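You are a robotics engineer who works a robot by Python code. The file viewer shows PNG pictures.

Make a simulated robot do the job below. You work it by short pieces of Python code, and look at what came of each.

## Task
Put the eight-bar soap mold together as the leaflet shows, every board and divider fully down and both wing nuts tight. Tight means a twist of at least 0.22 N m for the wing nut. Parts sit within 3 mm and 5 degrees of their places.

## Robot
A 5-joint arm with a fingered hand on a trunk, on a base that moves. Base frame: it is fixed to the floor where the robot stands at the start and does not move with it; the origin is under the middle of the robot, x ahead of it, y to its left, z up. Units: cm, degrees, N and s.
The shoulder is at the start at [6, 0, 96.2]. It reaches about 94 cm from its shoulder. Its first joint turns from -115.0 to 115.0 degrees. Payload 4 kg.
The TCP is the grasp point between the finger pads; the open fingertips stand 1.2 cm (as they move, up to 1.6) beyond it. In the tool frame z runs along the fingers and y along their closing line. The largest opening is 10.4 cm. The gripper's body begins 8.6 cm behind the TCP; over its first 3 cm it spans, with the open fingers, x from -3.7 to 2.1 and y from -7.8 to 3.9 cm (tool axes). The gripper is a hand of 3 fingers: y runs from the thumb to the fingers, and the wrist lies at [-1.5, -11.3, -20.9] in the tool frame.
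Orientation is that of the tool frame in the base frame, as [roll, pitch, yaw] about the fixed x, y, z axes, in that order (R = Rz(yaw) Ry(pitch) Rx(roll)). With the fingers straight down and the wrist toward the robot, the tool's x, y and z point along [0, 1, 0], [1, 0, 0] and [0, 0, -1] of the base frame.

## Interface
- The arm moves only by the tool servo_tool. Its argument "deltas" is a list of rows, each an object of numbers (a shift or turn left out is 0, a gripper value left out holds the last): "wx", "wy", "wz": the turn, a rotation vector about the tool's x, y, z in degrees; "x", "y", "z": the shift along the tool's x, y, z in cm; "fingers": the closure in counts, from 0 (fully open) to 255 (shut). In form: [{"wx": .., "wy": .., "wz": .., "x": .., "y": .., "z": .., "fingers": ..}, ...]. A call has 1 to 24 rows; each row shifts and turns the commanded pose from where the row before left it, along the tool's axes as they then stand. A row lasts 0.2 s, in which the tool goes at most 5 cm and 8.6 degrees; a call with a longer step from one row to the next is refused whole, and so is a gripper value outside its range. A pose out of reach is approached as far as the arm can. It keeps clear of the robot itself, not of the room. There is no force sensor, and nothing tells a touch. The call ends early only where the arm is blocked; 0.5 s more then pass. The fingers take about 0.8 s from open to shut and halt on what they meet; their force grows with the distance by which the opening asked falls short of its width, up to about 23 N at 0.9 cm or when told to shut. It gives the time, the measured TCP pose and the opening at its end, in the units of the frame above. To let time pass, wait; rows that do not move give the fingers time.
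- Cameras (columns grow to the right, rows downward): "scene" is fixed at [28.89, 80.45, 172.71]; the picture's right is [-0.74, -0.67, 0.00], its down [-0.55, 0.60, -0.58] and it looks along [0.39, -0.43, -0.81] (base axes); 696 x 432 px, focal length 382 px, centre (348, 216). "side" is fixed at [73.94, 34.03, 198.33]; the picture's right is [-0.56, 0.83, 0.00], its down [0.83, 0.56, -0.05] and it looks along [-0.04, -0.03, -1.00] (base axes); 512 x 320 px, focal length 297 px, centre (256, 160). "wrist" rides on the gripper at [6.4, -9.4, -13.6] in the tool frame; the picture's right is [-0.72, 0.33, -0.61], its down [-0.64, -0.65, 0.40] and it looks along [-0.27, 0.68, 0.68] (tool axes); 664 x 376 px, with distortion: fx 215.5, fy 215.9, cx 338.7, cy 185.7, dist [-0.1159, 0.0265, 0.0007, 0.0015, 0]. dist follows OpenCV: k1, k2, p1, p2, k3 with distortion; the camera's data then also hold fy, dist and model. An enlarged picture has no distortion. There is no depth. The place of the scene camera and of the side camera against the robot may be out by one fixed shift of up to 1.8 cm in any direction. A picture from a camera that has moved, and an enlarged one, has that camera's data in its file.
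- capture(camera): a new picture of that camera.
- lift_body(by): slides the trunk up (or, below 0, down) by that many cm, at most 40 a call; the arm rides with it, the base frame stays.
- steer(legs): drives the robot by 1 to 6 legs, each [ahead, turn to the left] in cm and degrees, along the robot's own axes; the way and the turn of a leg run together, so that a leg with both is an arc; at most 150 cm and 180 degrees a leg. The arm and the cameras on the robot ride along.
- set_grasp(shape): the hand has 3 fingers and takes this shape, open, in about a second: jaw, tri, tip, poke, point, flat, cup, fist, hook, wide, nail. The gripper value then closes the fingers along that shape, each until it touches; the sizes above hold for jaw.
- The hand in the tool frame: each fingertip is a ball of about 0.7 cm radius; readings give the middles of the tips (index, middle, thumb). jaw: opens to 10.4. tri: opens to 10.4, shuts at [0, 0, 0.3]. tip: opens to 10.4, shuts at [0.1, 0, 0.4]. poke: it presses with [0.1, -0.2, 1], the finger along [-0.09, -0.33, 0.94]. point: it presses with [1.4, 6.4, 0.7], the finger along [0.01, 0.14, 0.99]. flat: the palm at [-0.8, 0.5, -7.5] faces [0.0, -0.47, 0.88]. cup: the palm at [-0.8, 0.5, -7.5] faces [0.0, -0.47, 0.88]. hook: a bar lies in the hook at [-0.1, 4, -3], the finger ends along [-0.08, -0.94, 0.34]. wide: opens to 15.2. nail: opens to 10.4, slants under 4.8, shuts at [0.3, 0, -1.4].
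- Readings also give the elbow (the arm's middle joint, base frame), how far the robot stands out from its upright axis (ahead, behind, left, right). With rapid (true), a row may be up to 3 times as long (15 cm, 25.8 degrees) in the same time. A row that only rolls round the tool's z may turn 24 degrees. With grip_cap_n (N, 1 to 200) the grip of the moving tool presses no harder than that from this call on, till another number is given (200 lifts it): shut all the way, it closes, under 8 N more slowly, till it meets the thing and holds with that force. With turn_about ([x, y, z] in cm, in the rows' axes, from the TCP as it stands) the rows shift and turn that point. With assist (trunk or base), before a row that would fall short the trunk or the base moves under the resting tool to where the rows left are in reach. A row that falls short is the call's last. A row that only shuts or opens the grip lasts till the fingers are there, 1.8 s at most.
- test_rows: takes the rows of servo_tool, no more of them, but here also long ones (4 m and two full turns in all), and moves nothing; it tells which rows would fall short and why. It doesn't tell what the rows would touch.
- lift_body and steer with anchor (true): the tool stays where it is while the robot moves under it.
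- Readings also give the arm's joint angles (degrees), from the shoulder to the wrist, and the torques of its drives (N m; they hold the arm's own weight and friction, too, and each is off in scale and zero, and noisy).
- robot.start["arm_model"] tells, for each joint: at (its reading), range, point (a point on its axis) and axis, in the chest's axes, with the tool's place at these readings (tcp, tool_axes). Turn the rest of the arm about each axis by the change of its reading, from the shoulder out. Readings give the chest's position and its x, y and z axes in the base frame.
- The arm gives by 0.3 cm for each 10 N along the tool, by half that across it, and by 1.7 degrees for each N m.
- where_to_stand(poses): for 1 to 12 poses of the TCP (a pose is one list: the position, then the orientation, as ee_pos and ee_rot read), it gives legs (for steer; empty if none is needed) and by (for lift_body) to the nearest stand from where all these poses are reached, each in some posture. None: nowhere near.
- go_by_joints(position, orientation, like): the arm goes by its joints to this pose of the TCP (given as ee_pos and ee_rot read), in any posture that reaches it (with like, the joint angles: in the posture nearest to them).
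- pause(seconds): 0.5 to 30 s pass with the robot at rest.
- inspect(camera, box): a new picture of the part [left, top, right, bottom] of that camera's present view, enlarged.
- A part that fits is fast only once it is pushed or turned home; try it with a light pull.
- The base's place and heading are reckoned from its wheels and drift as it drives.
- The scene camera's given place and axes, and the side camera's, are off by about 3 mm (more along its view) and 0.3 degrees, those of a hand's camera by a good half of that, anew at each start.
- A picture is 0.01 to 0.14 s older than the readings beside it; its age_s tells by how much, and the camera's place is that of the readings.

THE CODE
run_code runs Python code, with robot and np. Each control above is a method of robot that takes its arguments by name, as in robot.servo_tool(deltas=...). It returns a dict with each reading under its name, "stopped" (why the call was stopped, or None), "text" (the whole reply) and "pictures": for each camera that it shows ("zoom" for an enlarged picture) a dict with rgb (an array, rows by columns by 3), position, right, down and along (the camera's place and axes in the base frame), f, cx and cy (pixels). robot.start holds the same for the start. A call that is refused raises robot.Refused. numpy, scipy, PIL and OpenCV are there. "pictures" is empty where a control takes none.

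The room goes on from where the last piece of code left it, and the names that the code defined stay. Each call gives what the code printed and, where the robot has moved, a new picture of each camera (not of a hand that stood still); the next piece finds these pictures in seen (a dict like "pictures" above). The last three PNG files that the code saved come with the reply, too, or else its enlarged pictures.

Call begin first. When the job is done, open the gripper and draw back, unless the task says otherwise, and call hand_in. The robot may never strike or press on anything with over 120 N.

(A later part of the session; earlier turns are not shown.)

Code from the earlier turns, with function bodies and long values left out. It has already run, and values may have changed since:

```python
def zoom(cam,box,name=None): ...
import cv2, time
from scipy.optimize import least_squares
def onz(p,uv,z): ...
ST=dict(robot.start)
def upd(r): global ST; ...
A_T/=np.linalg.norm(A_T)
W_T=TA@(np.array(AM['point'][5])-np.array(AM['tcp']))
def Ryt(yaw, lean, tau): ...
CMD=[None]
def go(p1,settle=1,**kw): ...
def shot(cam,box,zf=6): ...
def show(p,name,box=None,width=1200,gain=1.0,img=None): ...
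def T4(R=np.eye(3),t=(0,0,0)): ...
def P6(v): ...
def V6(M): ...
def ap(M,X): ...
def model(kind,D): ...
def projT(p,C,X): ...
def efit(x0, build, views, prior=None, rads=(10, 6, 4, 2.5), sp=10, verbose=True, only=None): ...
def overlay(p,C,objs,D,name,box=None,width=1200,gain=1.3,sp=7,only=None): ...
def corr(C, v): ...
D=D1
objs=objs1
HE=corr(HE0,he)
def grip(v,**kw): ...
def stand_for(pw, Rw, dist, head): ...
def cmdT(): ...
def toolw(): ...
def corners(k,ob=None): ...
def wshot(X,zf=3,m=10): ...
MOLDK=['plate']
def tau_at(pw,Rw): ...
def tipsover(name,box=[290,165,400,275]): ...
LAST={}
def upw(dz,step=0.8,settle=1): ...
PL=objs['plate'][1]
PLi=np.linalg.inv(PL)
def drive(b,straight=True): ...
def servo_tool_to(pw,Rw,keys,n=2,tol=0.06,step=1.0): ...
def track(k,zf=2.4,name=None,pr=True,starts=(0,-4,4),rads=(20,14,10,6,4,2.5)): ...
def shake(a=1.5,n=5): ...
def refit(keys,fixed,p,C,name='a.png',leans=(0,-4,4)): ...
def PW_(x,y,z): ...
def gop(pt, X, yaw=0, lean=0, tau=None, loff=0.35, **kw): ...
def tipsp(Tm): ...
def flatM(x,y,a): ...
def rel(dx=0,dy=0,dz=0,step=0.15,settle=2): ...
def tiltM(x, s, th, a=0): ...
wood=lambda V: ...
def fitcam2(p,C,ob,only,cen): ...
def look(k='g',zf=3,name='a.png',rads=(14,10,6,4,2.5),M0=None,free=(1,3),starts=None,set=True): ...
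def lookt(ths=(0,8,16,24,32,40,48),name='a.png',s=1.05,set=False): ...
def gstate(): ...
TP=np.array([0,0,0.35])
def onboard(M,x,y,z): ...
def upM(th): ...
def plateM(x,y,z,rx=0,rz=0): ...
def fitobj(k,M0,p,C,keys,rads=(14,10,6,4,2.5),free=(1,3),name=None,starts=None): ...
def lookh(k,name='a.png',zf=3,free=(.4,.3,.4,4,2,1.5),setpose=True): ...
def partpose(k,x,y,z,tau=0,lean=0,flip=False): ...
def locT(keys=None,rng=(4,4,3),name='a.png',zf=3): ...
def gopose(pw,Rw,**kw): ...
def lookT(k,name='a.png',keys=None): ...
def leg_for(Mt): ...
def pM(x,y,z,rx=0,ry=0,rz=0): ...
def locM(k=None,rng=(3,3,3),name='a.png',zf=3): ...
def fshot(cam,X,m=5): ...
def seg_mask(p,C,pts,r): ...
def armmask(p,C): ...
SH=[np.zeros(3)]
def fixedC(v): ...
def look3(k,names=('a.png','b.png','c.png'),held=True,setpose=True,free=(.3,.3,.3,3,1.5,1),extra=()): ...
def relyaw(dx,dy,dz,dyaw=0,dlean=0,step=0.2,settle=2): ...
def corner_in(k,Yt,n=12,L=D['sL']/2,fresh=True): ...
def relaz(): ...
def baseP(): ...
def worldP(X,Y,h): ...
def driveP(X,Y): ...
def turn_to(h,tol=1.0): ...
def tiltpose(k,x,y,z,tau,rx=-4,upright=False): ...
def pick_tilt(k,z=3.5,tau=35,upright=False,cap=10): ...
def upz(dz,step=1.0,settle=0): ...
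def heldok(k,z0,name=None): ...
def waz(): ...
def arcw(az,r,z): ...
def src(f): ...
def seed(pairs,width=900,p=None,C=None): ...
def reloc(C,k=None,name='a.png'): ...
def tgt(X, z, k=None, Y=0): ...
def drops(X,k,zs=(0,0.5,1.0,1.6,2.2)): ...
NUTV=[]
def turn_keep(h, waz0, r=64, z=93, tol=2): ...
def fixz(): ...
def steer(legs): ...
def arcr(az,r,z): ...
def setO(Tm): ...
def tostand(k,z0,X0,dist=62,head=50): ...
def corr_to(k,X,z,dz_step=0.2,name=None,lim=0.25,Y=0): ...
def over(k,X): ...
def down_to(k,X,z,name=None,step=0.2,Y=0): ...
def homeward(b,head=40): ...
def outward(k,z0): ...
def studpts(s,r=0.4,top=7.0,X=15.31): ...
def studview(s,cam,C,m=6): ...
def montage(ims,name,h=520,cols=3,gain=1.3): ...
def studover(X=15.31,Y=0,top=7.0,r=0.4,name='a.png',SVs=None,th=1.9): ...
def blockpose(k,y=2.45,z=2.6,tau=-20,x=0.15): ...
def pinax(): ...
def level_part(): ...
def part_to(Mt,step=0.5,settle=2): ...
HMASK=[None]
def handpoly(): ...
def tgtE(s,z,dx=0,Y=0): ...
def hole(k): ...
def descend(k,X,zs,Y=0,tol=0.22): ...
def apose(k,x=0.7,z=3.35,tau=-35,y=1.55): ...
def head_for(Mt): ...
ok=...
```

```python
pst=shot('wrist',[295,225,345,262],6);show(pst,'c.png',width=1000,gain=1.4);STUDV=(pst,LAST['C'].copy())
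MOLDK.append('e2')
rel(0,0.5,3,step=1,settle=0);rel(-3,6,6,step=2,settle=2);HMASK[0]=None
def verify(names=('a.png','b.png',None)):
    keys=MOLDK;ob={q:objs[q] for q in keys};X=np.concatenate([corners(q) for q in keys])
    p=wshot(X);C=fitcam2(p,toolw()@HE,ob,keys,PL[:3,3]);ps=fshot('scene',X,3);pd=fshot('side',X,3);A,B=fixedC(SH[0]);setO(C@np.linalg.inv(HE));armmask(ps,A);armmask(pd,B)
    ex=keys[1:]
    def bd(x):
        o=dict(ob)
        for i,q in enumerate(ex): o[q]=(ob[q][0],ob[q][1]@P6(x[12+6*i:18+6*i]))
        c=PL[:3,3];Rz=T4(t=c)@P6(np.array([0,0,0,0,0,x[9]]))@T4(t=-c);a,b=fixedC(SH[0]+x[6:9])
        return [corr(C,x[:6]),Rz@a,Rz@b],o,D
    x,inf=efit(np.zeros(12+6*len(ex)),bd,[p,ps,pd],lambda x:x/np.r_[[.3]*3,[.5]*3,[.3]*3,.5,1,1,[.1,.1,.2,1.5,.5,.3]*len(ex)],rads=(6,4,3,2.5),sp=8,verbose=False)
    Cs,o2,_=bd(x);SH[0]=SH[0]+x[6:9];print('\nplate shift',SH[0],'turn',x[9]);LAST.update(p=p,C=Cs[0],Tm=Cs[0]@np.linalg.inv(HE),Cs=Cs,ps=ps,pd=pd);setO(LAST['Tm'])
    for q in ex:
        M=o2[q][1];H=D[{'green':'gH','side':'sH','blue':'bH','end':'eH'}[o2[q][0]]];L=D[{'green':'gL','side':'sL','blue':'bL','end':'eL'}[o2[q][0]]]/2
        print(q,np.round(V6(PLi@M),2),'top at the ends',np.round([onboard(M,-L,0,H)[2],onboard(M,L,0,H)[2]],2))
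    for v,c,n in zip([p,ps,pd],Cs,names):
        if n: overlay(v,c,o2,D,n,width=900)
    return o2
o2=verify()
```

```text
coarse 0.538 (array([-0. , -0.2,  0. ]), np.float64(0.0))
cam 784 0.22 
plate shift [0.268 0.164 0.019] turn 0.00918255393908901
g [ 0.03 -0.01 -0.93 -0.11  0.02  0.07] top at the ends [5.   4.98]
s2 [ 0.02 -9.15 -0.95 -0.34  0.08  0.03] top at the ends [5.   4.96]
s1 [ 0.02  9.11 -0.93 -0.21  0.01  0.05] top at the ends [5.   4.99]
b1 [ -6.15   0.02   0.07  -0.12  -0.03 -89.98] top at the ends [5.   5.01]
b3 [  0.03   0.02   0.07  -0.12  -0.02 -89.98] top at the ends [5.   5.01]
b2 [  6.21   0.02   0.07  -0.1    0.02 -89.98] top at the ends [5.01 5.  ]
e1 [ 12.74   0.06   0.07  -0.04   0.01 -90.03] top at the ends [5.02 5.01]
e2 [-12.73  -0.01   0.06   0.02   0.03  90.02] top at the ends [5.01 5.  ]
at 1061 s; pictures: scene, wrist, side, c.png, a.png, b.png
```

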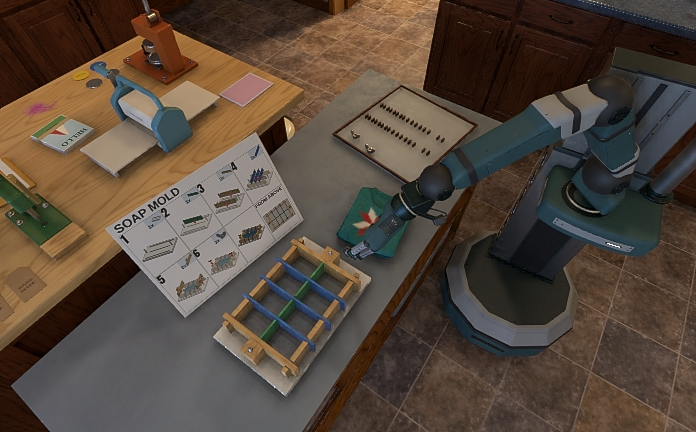

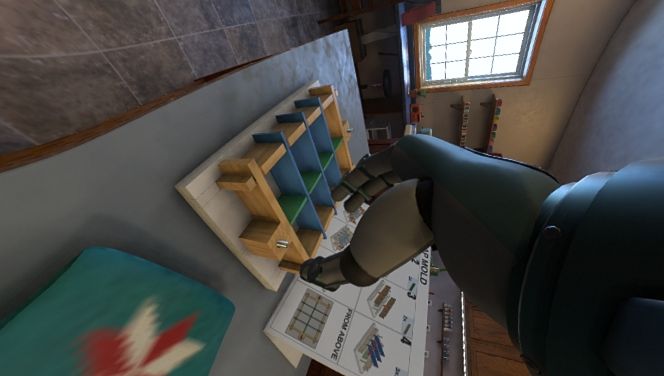

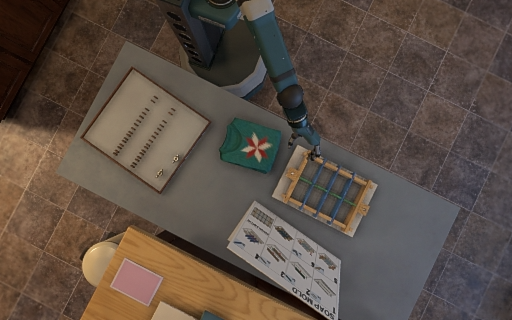

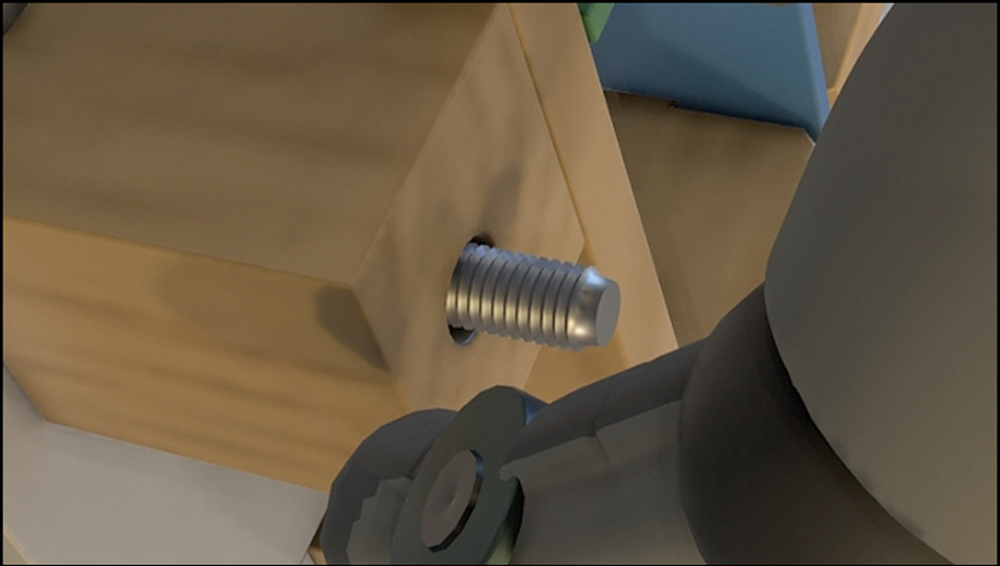

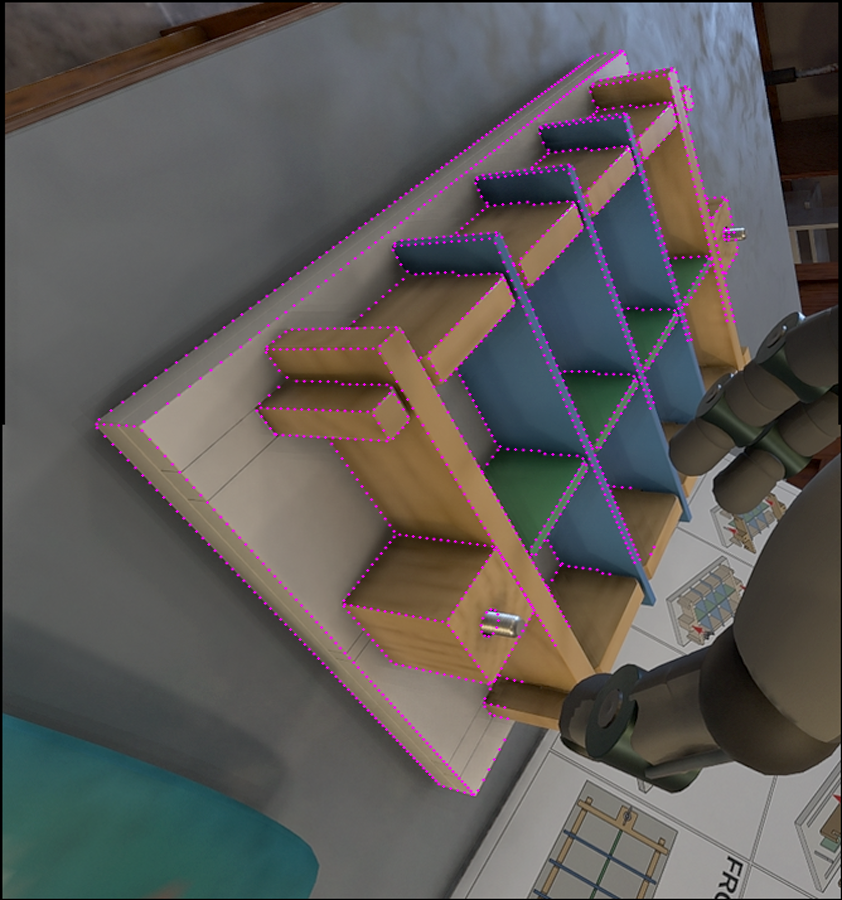

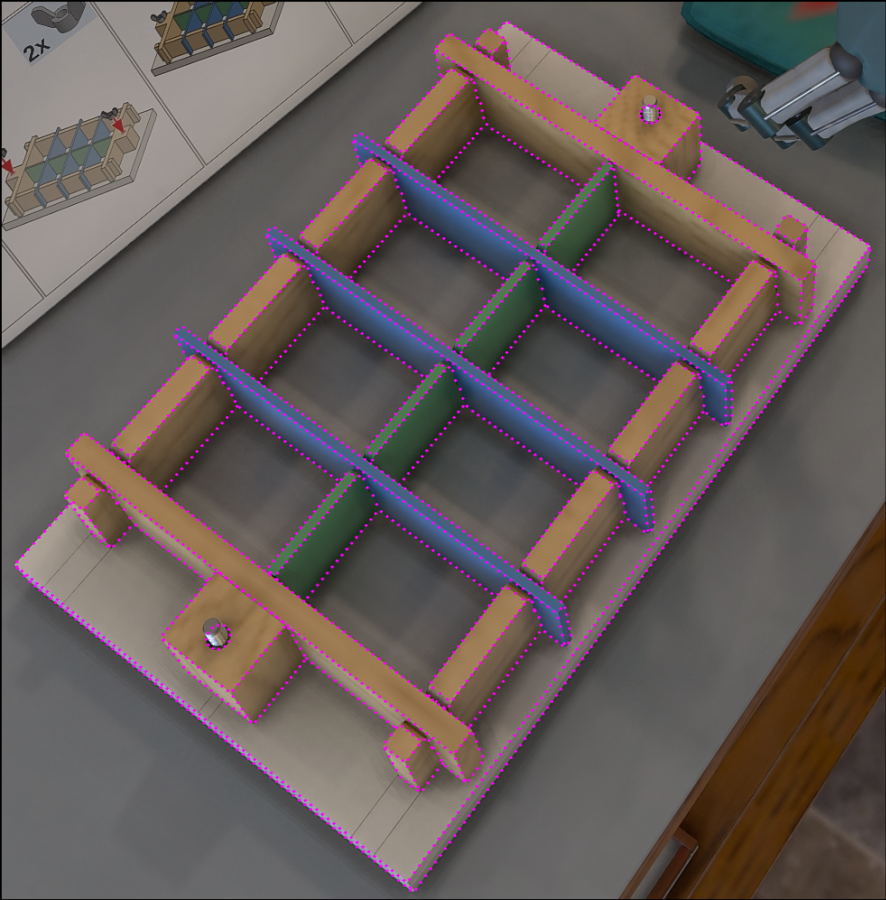

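```python
objs.update(o2)
for i,(p,C) in enumerate(NUTV): print(i,p['rgb'].shape,C[:3,3])
p,C=NUTV[0];s0=1100/p['rgb'].shape[1]
pc=dict(p,position=C[:3,3],right=C[:3,0],down=C[:3,1],along=C[:3,2])
for uv in [(335,640),(877,222)]: print([np.round(onz(pc,np.array(uv)/s0,76.85+h),2) for h in (0.8,1.0)])
NP={'n1':np.array([86,3,76.85]),'n2':np.array([94,3,76.85])}
for k,uv in zip(NP,[(335,640),(877,222)]): NP[k]=onz(pc,np.array(uv)/s0,76.85+0.9)-[0,0,0.9]
def crop(p,C,X,hw=2.9,n=520):
    c=projT(p,C,np.array([X]))[0];h=hw*p['f']/np.linalg.norm(X-C[:3,3])*1.05;z=n/(2*h);A=np.array([[z,0,-(c[0]-h)*z],[0,z,-(c[1]-h)*z]])
    return cv2.warpAffine(p['rgb'],A,(n,n),flags=cv2.INTER_CUBIC),A
CR=[crop(p,C,NP['n1']+[0,0,1.1]) for p,C in NUTV];montage([c[0] for c in CR],'a.png',gain=1.5)
```

```text
0 (762, 944, 3) [ 91.474 -15.504 100.917]
1 (628, 724, 3) [ 90.937 -15.472 107.6  ]
2 (477, 666, 3) [ 78.338 -20.391 109.112]
3 (761, 937, 3) [ 87.622 -15.41  101.073]
4 (376, 664, 3) [62.883  7.062 99.693]
[array([88.06,  4.85, 77.65]), array([88.09,  4.67, 77.85])]
[array([96.76,  2.84, 77.65]), array([96.72,  2.68, 77.85])]
at 1061 s; pictures: a.png
```

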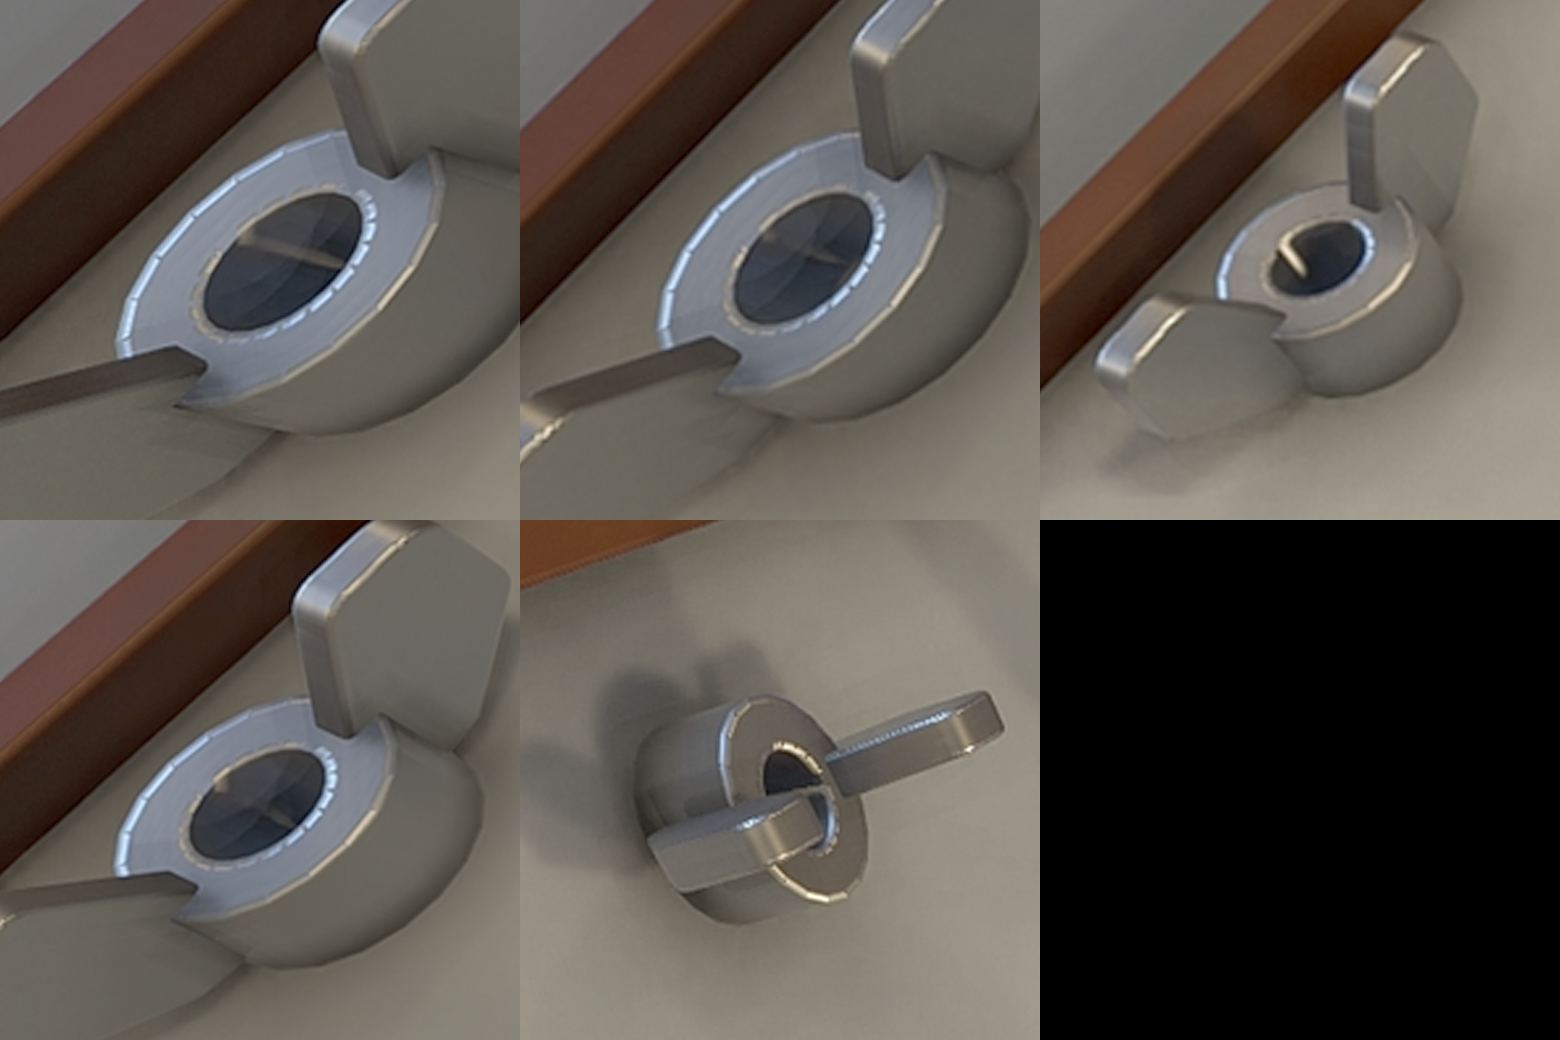

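```python
def vcrop(p,C,X,hw=3.0,n=520):
    X=np.array(X,float);z=X-C[:3,3];d=np.linalg.norm(z);z/=d;x=np.cross(z,[0,0,1.]);x/=np.linalg.norm(x);y=np.cross(z,x);R=np.stack([x,y,z],1);f=n/2*d/hw
    K=np.array([[f,0,n/2],[0,f,n/2],[0,0,1]]);K0=np.array([[p['f'],0,p['cx']],[0,p['f'],p['cy']],[0,0,1]]);H=K0@C[:3,:3].T@R@np.linalg.inv(K)
    fl=cv2.WARP_INVERSE_MAP
    q=dict(rgb=cv2.warpPerspective(p['rgb'],H,(n,n),flags=cv2.INTER_CUBIC|fl),f=f,cx=n/2,cy=n/2,scale=f/p['f'])
    q['valid']=cv2.warpPerspective(p['valid'].astype(np.uint8),H,(n,n),flags=cv2.INTER_NEAREST|fl)>0
    return q,T4(R,C[:3,3])
ND=dict(r0=0.95,r1=0.9,H=0.95,rh=0.42,t=0.15,W=[(0.6,0.95),(1.45,2.3),(2.2,2.2),(2.35,1.3),(0.95,0.15)])
def nutE(ND):
    E=[];a=np.linspace(0,2*np.pi,21)
    for r,z in ((ND['r0'],0),(ND['r1'],ND['H']),(ND['rh'],ND['H'])):
        E+=[((r*np.cos(a[i]),r*np.sin(a[i]),z),(r*np.cos(a[i+1]),r*np.sin(a[i+1]),z)) for i in range(20)]
    W=ND['W']
    for s in (1,-1):
        for t in (ND['t'],-ND['t']): E+=[((s*W[i][0],t,W[i][1]),(s*W[i+1][0],t,W[i+1][1])) for i in range(len(W)-1)]
    return np.array(E,float)
def nutdraw(q,C,M,ND_=None,sp=9):
    im=q['rgb'].copy();E=nutE(ND_ or ND);A=projT(q,C,ap(M,E[:,0]));B=projT(q,C,ap(M,E[:,1]))
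    for a,b in zip(A,B):
        n=max(1,int(np.linalg.norm(a-b)/sp))
        for t in (np.arange(n)+.5)/n: u=a+(b-a)*t;cv2.circle(im,(int(u[0]*16),int(u[1]*16)),18,(255,0,255),-1,cv2.LINE_AA,4)
    return im
VC=[vcrop(p,C,NP['n1']+[0,0,1.1]) for p,C in NUTV]+[vcrop(*NUTV[3],NP['n2']+[0,0,1.1])]
montage([q['rgb'] for q,C in VC],'a.png',gain=1.5)
```

```text
at 1061 s; pictures: a.png
```

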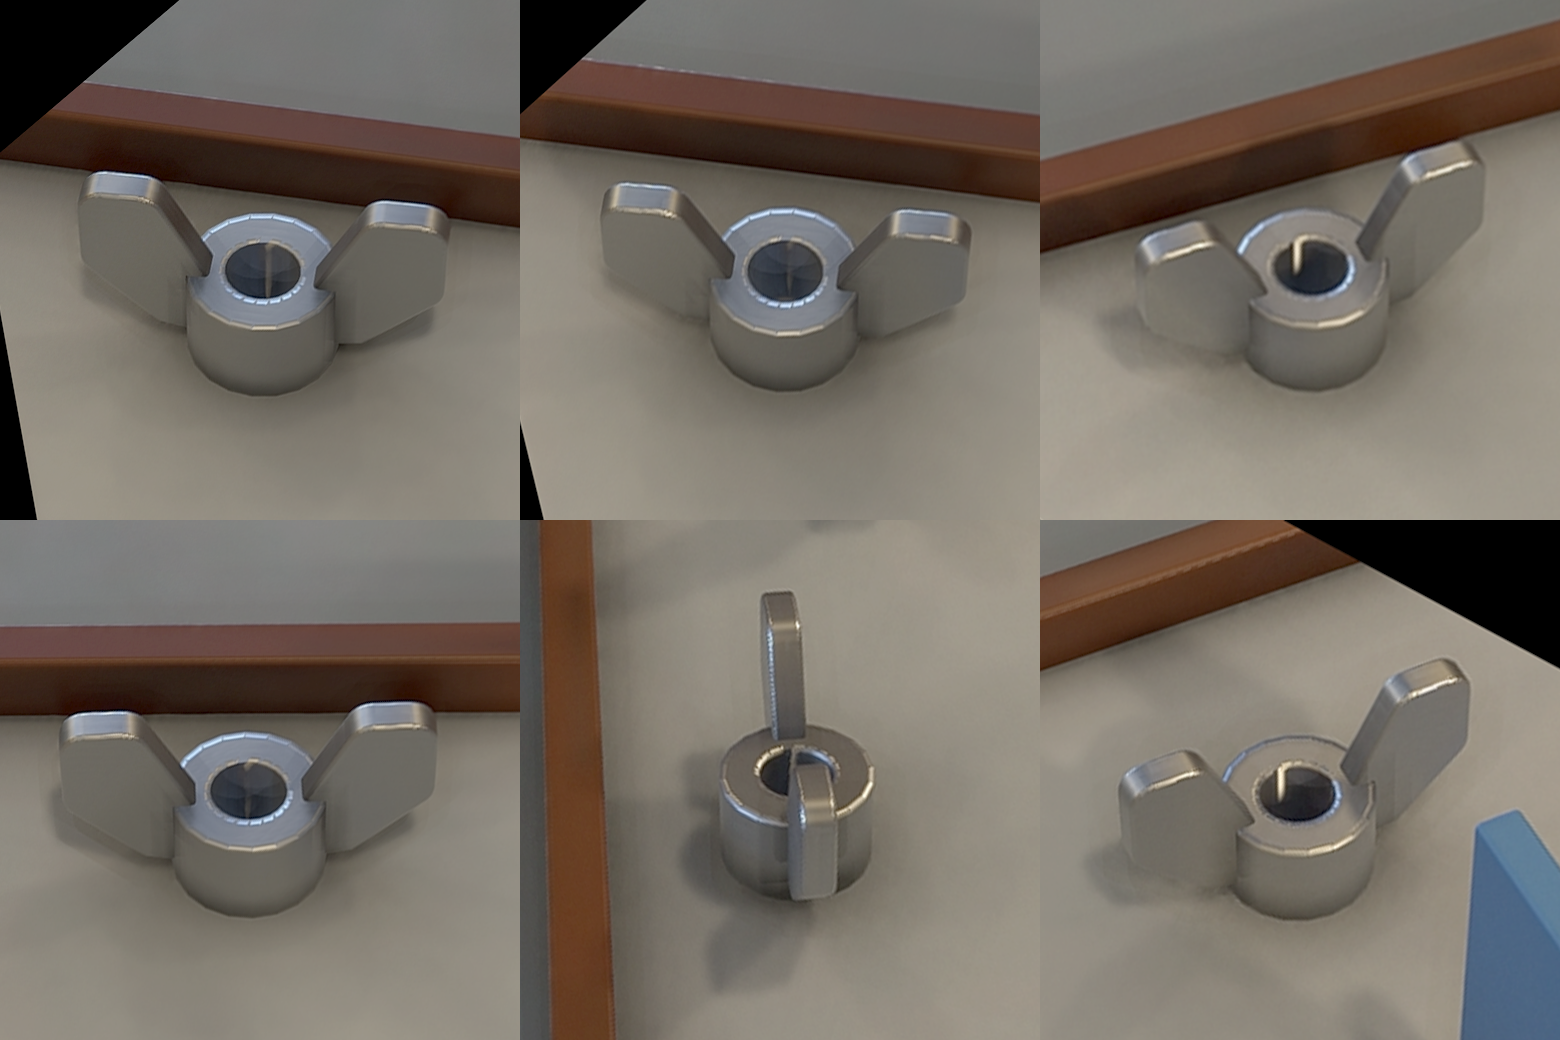

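```python
KP={3:dict(L=[(194,283),(137,212),(61,211),(61,288),(143,337)],R=[(304,281),(358,205),(437,202),(436,275),(352,331)],bf=(250,397),tf=(250,331),tb=(249,212)),
    0:dict(L=[(207,277),(157,197),(79,191),(80,264),(160,322)],R=[(318,286),(370,224),(450,228),(445,297),(362,343)],bf=(262,396),tf=(262,331),tb=(264,212)),
    2:dict(L=[(222,293),(173,238),(100,265),(104,333),(180,355)],R=[(331,258),(374,186),(446,156),(444,222),(372,289)],bf=(277,391),tf=(277,329),tb=(272,208)),
    1:dict(L=[(209,277),(157,209),(81,204),(82,265),(160,313)],R=[(323,287),(374,235),(451,241),(447,302),(364,337)],bf=(264,391),tf=(264,335),tb=(266,208))}
def unp(x): return P6(np.array([x[0],x[1],76.85,0,0,x[2]])),x[3],x[4],x[5:15].reshape(5,2),x[15:].reshape(-1,2)
def rs(x):
    M,r,H,W,off=unp(x);o=[]
    for j,(i,k) in enumerate(KP.items()):
        q,C=VC[i];v=np.linalg.inv(M)@C;a=-v[:2,3]/np.linalg.norm(v[:2,3])
        P=[(-w[0],-0.2,w[1]) for w in W]+[(w[0],-0.2,w[1]) for w in W]+[(-r*a[0],-r*a[1],0),(-r*a[0],-r*a[1],H),(r*a[0],r*a[1],H)]
        o.append((projT(q,C,ap(M,np.array(P)))+off[j]-np.array(k['L']+k['R']+[k['bf'],k['tf'],k['tb']])).ravel())
    q,C=VC[4];P=[((W[1,0]+W[2,0])/2,0,(W[1,1]+W[2,1])/2),(-(W[1,0]+W[2,0])/2,0,(W[1,1]+W[2,1])/2),(-W[3,0],0,W[3,1]),(0,0,H)]
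    o.append((projT(q,C,ap(M,np.array(P)))+off[4]-np.array([(259,84),(293,265),(292,376),(277,255)])).ravel())
    return np.r_[np.concatenate(o),off.ravel()*0.2]
r=least_squares(rs,np.r_[88,4.8,0,0.88,1.0,[0.6,1,1.3,2.1,2.1,2.1,2.1,1,1.2,0.1],np.zeros(10)]);M,rr,H,W,off=unp(r.x);print(np.round(r.x[:5],3),np.round(W,2),np.round(off,1),np.abs(r.fun).mean())
ND=dict(r0=rr,r1=rr,H=H,rh=0.45,t=0.2,W=[tuple(w) for w in W]);NM={'n1':M,'n2':P6(np.array([96.72,2.68,76.85,0,0,0]))}
montage([nutdraw(q,C,NM['n1' if i<5 else 'n2']) for i,(q,C) in enumerate(VC)],'a.png',gain=1.5)
```

```text
[88.092  4.612  1.134  0.905  1.164] [[0.65 1.21]
 [1.21 2.39]
 [2.08 2.41]
 [2.12 1.21]
 [1.21 0.33]] [[-13.5   4.3]
 [  4.9   5. ]
 [  4.6   2.3]
 [  6.5   3. ]
 [  1.6   0.6]] 1.6811343703198312
at 1061 s; pictures: a.png
```

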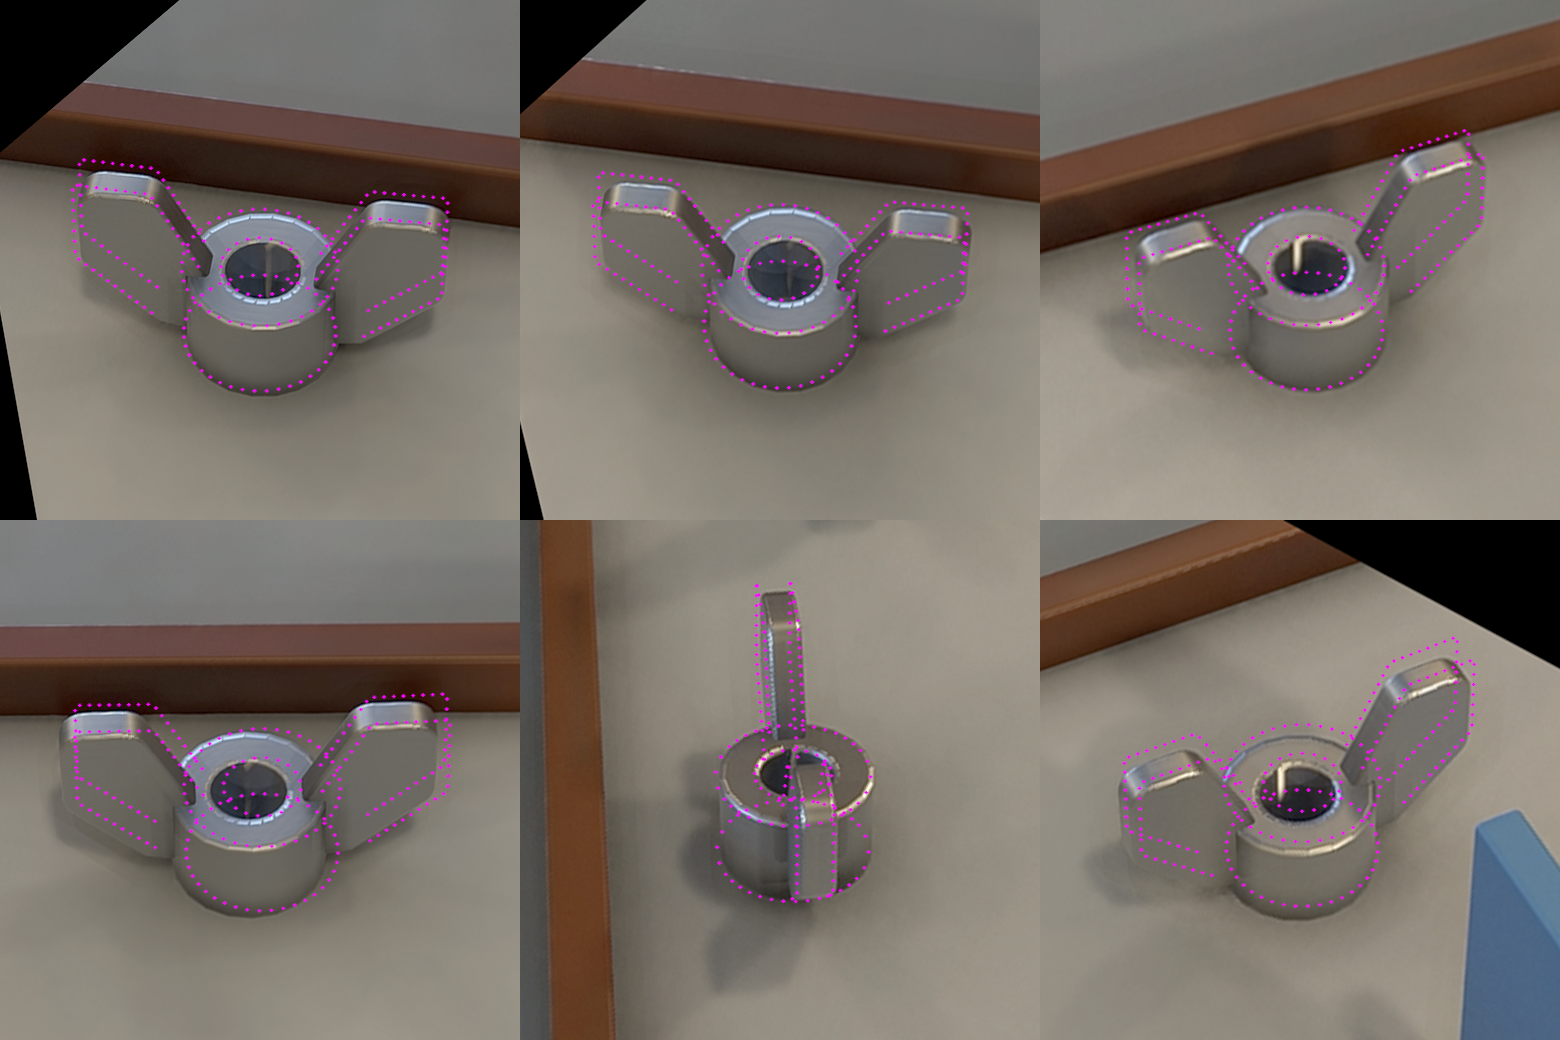

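```python
print(A_T,W_T);am=robot.start['arm_model']
for j in am['joints'] if isinstance(am,dict) and 'joints' in am else []: print(j)
print({k:v for k,v in ST.items() if k not in('text','pictures')})
rel(-6,8,4,step=3,settle=1)
ims=[]
for sh in ('tip','tri','nail'):
    upd(robot.set_grasp(shape=sh));print(sh,ST['fingertips'])
    for g in (150,210):
        grip(g);upd(robot.pause(seconds=0.5));print('   ',ST['fingertips']);ims.append(zoom('wrist',[270,150,410,300])['rgb'][:,150:520])
montage(ims,'a.png',h=400,cols=3,gain=1.6)
```

```text
[-0.     0.602  0.799] [ -1.512 -11.35  -20.924]
{'stopped': None, 'clock': 1061.2, 'ee_pos': [49.34, 53.58, 93.98], 'ee_rot': [179.2, 35.4, -158.5], 'grip_width': 5.93, 'shape': 'jaw', 'fingertips': [[0.58, 3.69, 0.4], [-1.03, 3.61, 0.38], [0.01, -3.62, 0.24]], 'joint angles': [43.0, 28.9, 0.0, 87.4, 0.0, 13.9, -49.3], 'joint torques': [-0.72, -19.01, 0.24, -11.69, -0.03, -0.7, 0.11], 'elbow': [34.66, 6.59, 124.4], "joints allow a turn about the tool's z of": [0.0, 0.0], 'trunk travel left (down, up)': [-47.5, 51.5], 'robot x, y, heading': [32.54, -17.67, 117.5], 'stands out': [62.2, 28.6, 32.6, 50.8], 'chest position': [32.24, -17.71, 96.25], 'chest axes': [[-0.4648, 0.8854, 0.0001], [-0.8854, -0.4648, -0.0001], [-0.0001, -0.0001, 1.0]]}
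tip [[0.03, 5.73, 0.17], [-0.93, -0.41, -4.46], [-0.02, -5.88, 0.1]]
150 w 4.21 [[-0.04, 2.69, 0.44], [-0.9, -0.4, -4.64], [0.05, -3.01, 0.33]]
    [[0.0, 2.86, 0.47], [-0.9, -0.4, -4.64], [0.08, -2.88, 0.28]]
210 w 1.71 [[0.16, 1.53, 0.41], [-0.79, -0.45, -4.69], [-0.11, -1.69, 0.34]]
    [[0.09, 1.6, 0.42], [-0.79, -0.45, -4.69], [-0.11, -1.69, 0.34]]
tri [[0.85, 5.71, 0.38], [-0.92, 5.32, 0.53], [0.02, -5.58, 0.26]]
150 w 4.27 [[0.94, 2.81, 0.4], [-0.84, 2.83, 0.35], [0.02, -2.86, 0.32]]
    [[0.94, 2.81, 0.4], [-0.84, 2.83, 0.35], [0.02, -2.86, 0.32]]
210 w 1.94 [[0.9, 1.53, 0.31], [-0.87, 1.65, 0.41], [0.02, -1.52, 0.29]]
    [[0.86, 1.63, 0.35], [-0.87, 1.65, 0.41], [-0.05, -1.73, 0.25]]
nail [[0.18, 5.72, 0.27], [-1.1, -0.41, -4.45], [-0.02, -5.82, 0.25]]
150 w 4.28 [[0.08, 2.91, -1.31], [-0.94, -0.35, -4.76], [0.12, -2.84, -1.53]]
    [[0.04, 2.75, -1.42], [-0.94, -0.35, -4.76], [0.02, -2.93, -1.57]]
210 w 1.82 [[0.21, 1.51, -1.4], [-0.94, -0.35, -4.76], [0.26, -1.71, -1.61]]
    [[0.29, 1.61, -1.41], [-0.94, -0.35, -4.76], [0.15, -1.65, -1.5]]
at 1077 s; pictures: scene, wrist, side, a.png
```

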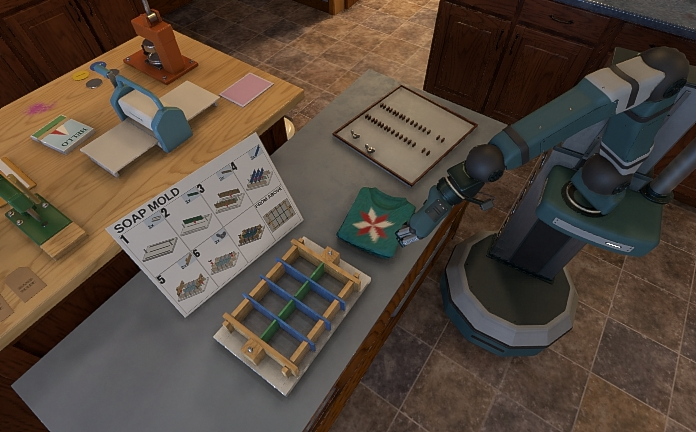

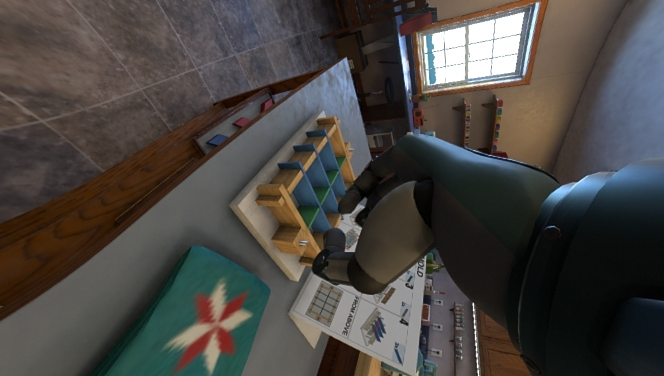

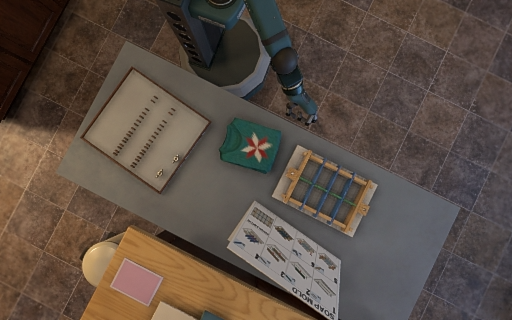

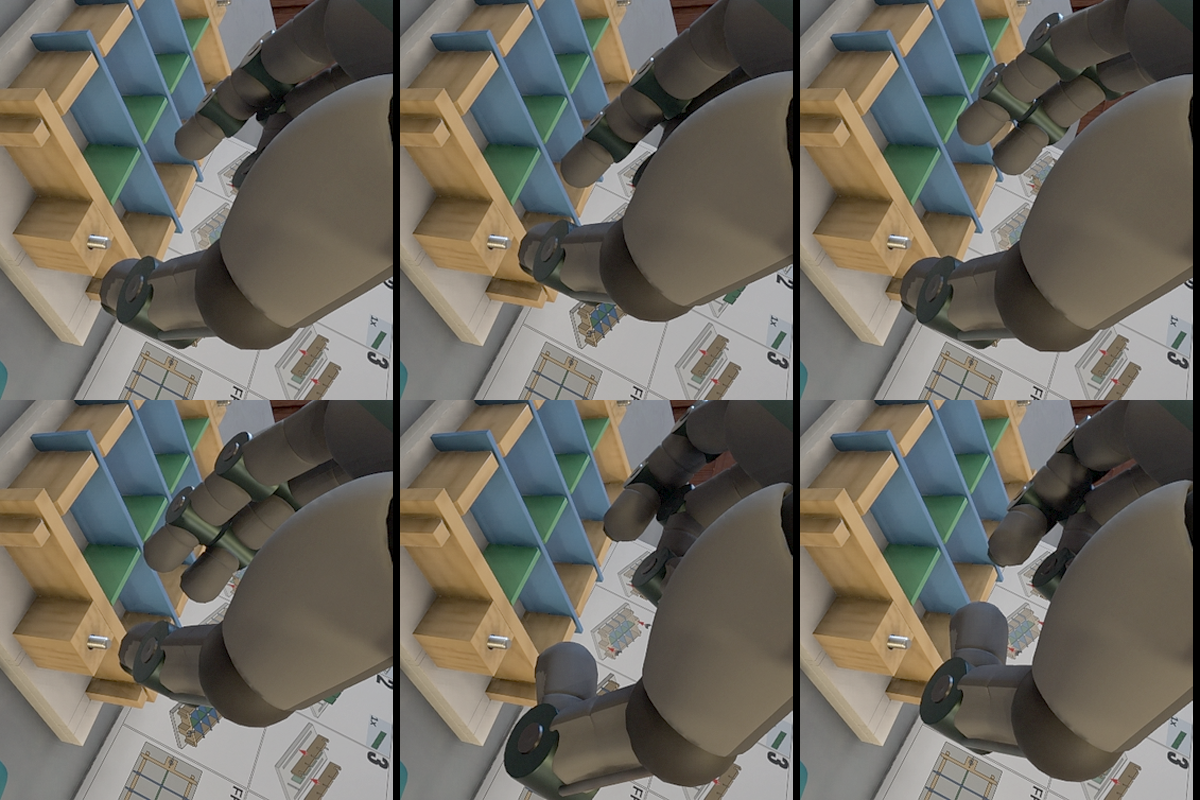

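```python
upd(robot.set_grasp(shape='tri'));grip(170)
print(am)
a=robot.start['pictures']['scene']['rgb'];b=robot.capture(camera='scene')['pictures']['scene']['rgb']
montage([a[230:432,260:462],b[230:432,260:462]],'a.png',h=600,cols=2,gain=1.8)
T=[]
for i in range(6): upd(robot.pause(seconds=0.5));T.append(ST['joint torques'])
print(np.array(T))
```

```text
170 w 3.26 [[0.87, 2.41, 0.46], [-0.95, 2.35, 0.42], [0.0, -2.52, 0.23]]
{'at': [-34.47, 0.68, 0.0, 107.02, 0.0, 35.29, 0.08], 'range': [[-112.0, 112.0], [-18.0, 155.0], [0.0, 0.0], [2.0, 147.0], [0.0, 0.0], [-115.0, 115.0], [-172.0, 172.0]], 'point': [[6.0, -0.01, -9.99], [6.0, -0.01, 0.01], [6.1, 0.05, 10.19], [9.41, 2.33, 33.9], [19.26, 9.09, 34.01], [38.2, 22.09, 26.68], [41.67, 24.48, 21.09]], 'axis': [[0.0, 0.0001, -1.0], [-0.566, 0.8244, 0.0001], [0.0, 0.0, 0.0], [-0.566, 0.8244, 0.0001], [0.0, 0.0, 0.0], [-0.566, 0.8244, 0.0001], [0.4962, 0.3408, -0.7986]], 'slides': [False, False, False, False, False, False, False], 'tcp': [46.7, 29.77, 5.76], 'tool_axes': [[-0.5651, 0.825, 0.001], [0.825, 0.5651, 0.0001], [-0.0004, 0.0009, -1.0]]}
[[ -0.93 -14.75   0.14 -11.1   -0.02  -0.73   0.1 ]
 [ -1.06 -14.48   0.27 -11.11  -0.03  -0.79   0.11]
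 [ -0.94 -14.7    0.36 -11.04  -0.03  -0.76   0.11]
 [ -0.98 -14.71   0.1  -11.28  -0.03  -0.76   0.08]
 [ -0.86 -14.83  -0.01 -11.07   0.01  -0.77   0.07]
 [ -1.01 -14.54   0.17 -10.99  -0.01  -0.8    0.11]]
at 1083 s; pictures: scene, wrist, side, a.png
```

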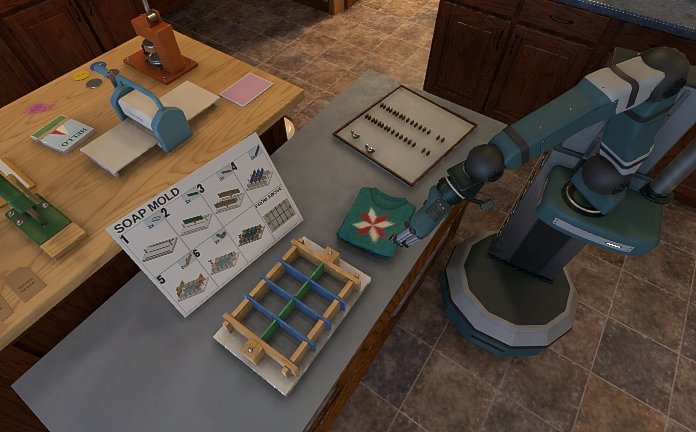

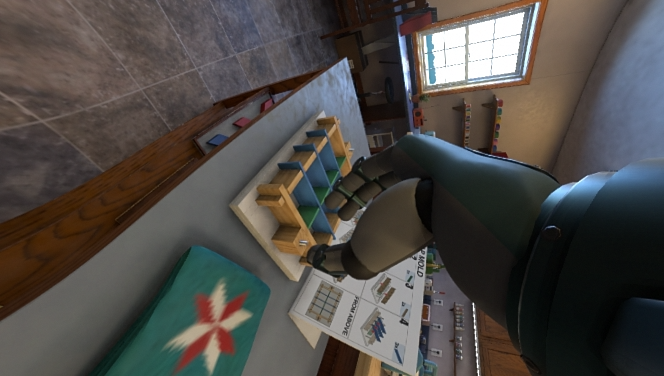

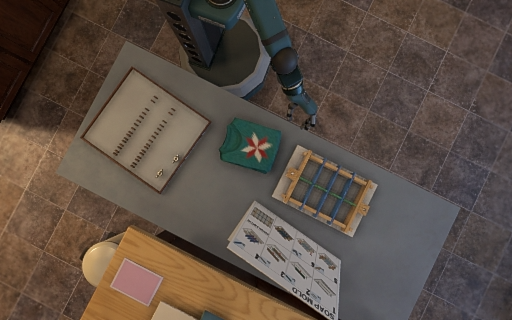

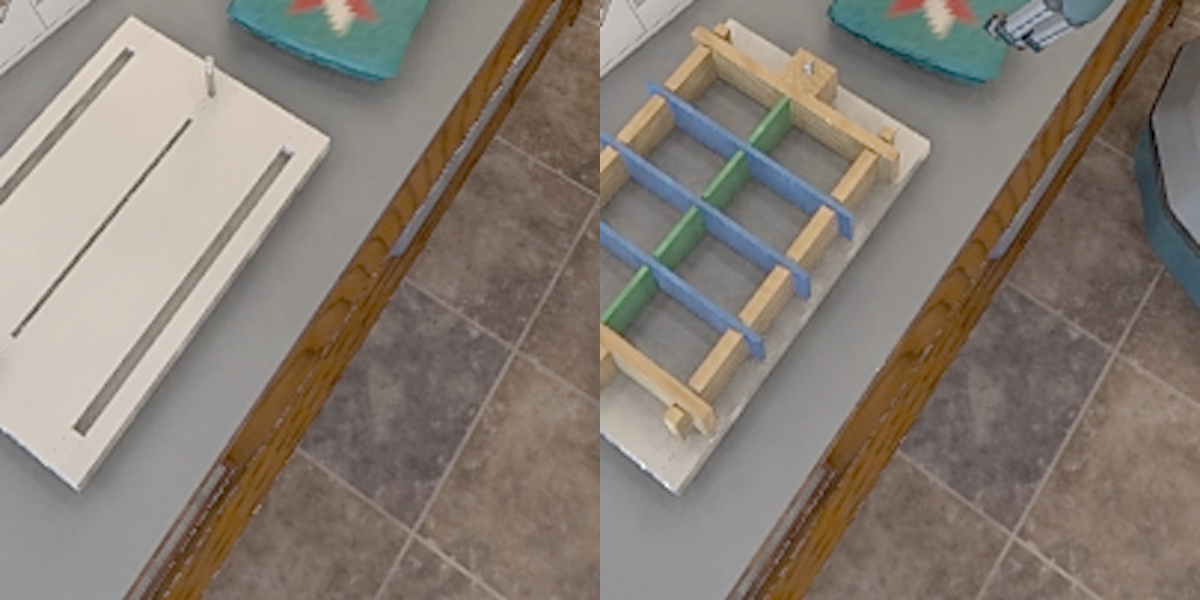

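```python
ND=dict(r0=0.895,r1=0.87,H=1.19,rh=0.46,t=0.19,W=[(0.66,1.2),(1.19,2.3),(1.33,2.39),(1.98,2.39),(2.1,2.27),(2.1,1.25),(1.2,0.32)])
_model0=model
_NE=nutE(ND)
_NB=[[-r*np.cos(a),r*np.cos(a),-r*np.sin(a),r*np.sin(a),0.02,1.17] for r in [0.86] for a in np.radians([15,30,45,60,75])]
for s in (1,-1):
    for x0,x1,z0,z1 in [(0.85,1.25,0.4,1.55),(1.05,1.55,0.72,1.95),(1.25,1.85,1.03,2.33),(1.6,2.05,1.25,2.28)]:
        _NB.append([min(s*x0,s*x1),max(s*x0,s*x1),-0.17,0.17,z0,z1])
_NB=np.array(_NB)
def model(kind,D): return (_NE,_NB) if kind=='nut' else _model0(kind,D)
objs['n1']=('nut',P6(np.array([88.09,4.66,76.85,0,0,1.0])));objs['n2']=('nut',P6(np.array([96.72,2.58,76.85,0,0,0])))
def nutpose(k,az,z=0.85,y=0.12):
    R=Ryt(az,0,0);return objs[k][1][:3,3]+[0,0,z]-R@(TP+[0,-y,0]),R
pg,Rg=nutpose('n2',82);b=stand_for(pg,Rg,62,90);bp=ap(PLi,np.array([[b[0],b[1],0]]))[0][:2];print(b,bp)
upz(98-toolw()[2,3],step=2.5);go(CMD[0][0],tau=0,lean=0);arcr(-50,52,98)
driveP(-66,53.5);driveP(-108,57);print(baseP())
```

```text
[ 88.021 -76.148  90.   ] [-139.093   -5.238]
base [ 20.548 -11.101 112.58 ] wanted [ 20.506 -11.075   0.   ]
plate frame [-66.031  53.462 112.58 ]
base [ 22.098 -52.842  92.191] wanted [ 22.349 -53.18    0.   ]
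plate frame [-107.632   57.206   92.191]
[-107.632   57.206   92.191]
at 1094 s; pictures: scene, wrist, side
```

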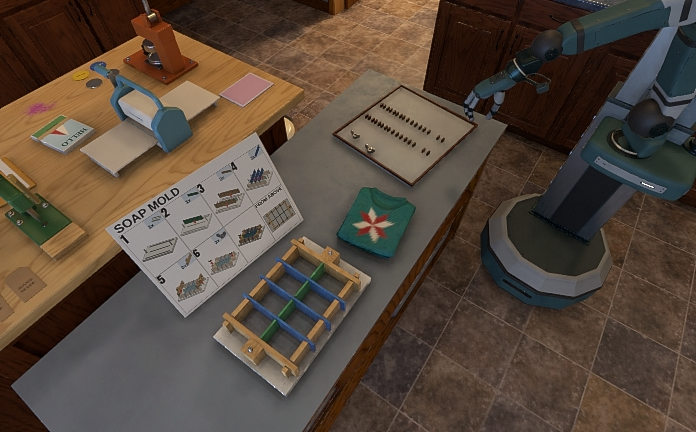

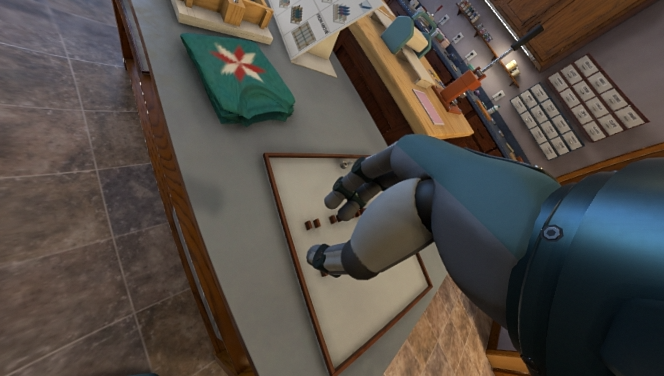

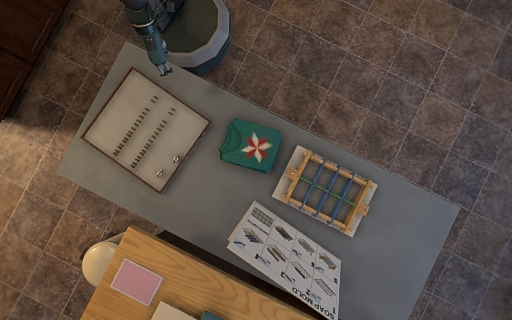

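```python
locT(['tray'],rng=(5,5,4),name=None);print(baseP())
driveP(-141,43);turn_to(60,3);arcr(30,50,98);driveP(-139.5,-5);turn_to(45,3);arcr(0,50,98);turn_to(88,2)
gopose(pg+[-2,-8,14],Rg,step=3)
locT(['tray'],rng=(5,5,4));print(baseP(),tau_at(pg,Rg))
```

```text
coarse 0.812 (array([-0.2, -0.8,  0. ]), np.float64(1.0))
cam 343 0.12 tool [ 60.79  -11.406  97.795] [40.262  0.001  1.007] was [ 60.395 -11.935  97.91 ] [40.523  0.     0.   ] base [ 22.307 -52.138  91.93 ]
[-106.961   56.91    91.93 ]
base [ 40.812 -84.372 120.538] wanted [ 40.412 -84.143   0.   ]
plate frame [-141.277   42.633  120.538]
base [ 89.193 -76.804   9.205] wanted [ 87.837 -76.581   0.   ]
plate frame [-139.892   -6.317    9.205]
coarse 0.652 (array([-0.5, -1.7,  0. ]), np.float64(0.5))
cam 360 0.12 tool [95.081 -4.131 92.27 ] [81.107  0.202  1.2  ] was [94.737 -5.301 92.05 ] [82.    -0.001  1.299] base [ 88.396 -75.561  88.939]
[-138.559   -5.684   88.939] 0.22383198681784816
at 1121 s; pictures: scene, wrist, side, a.png
```

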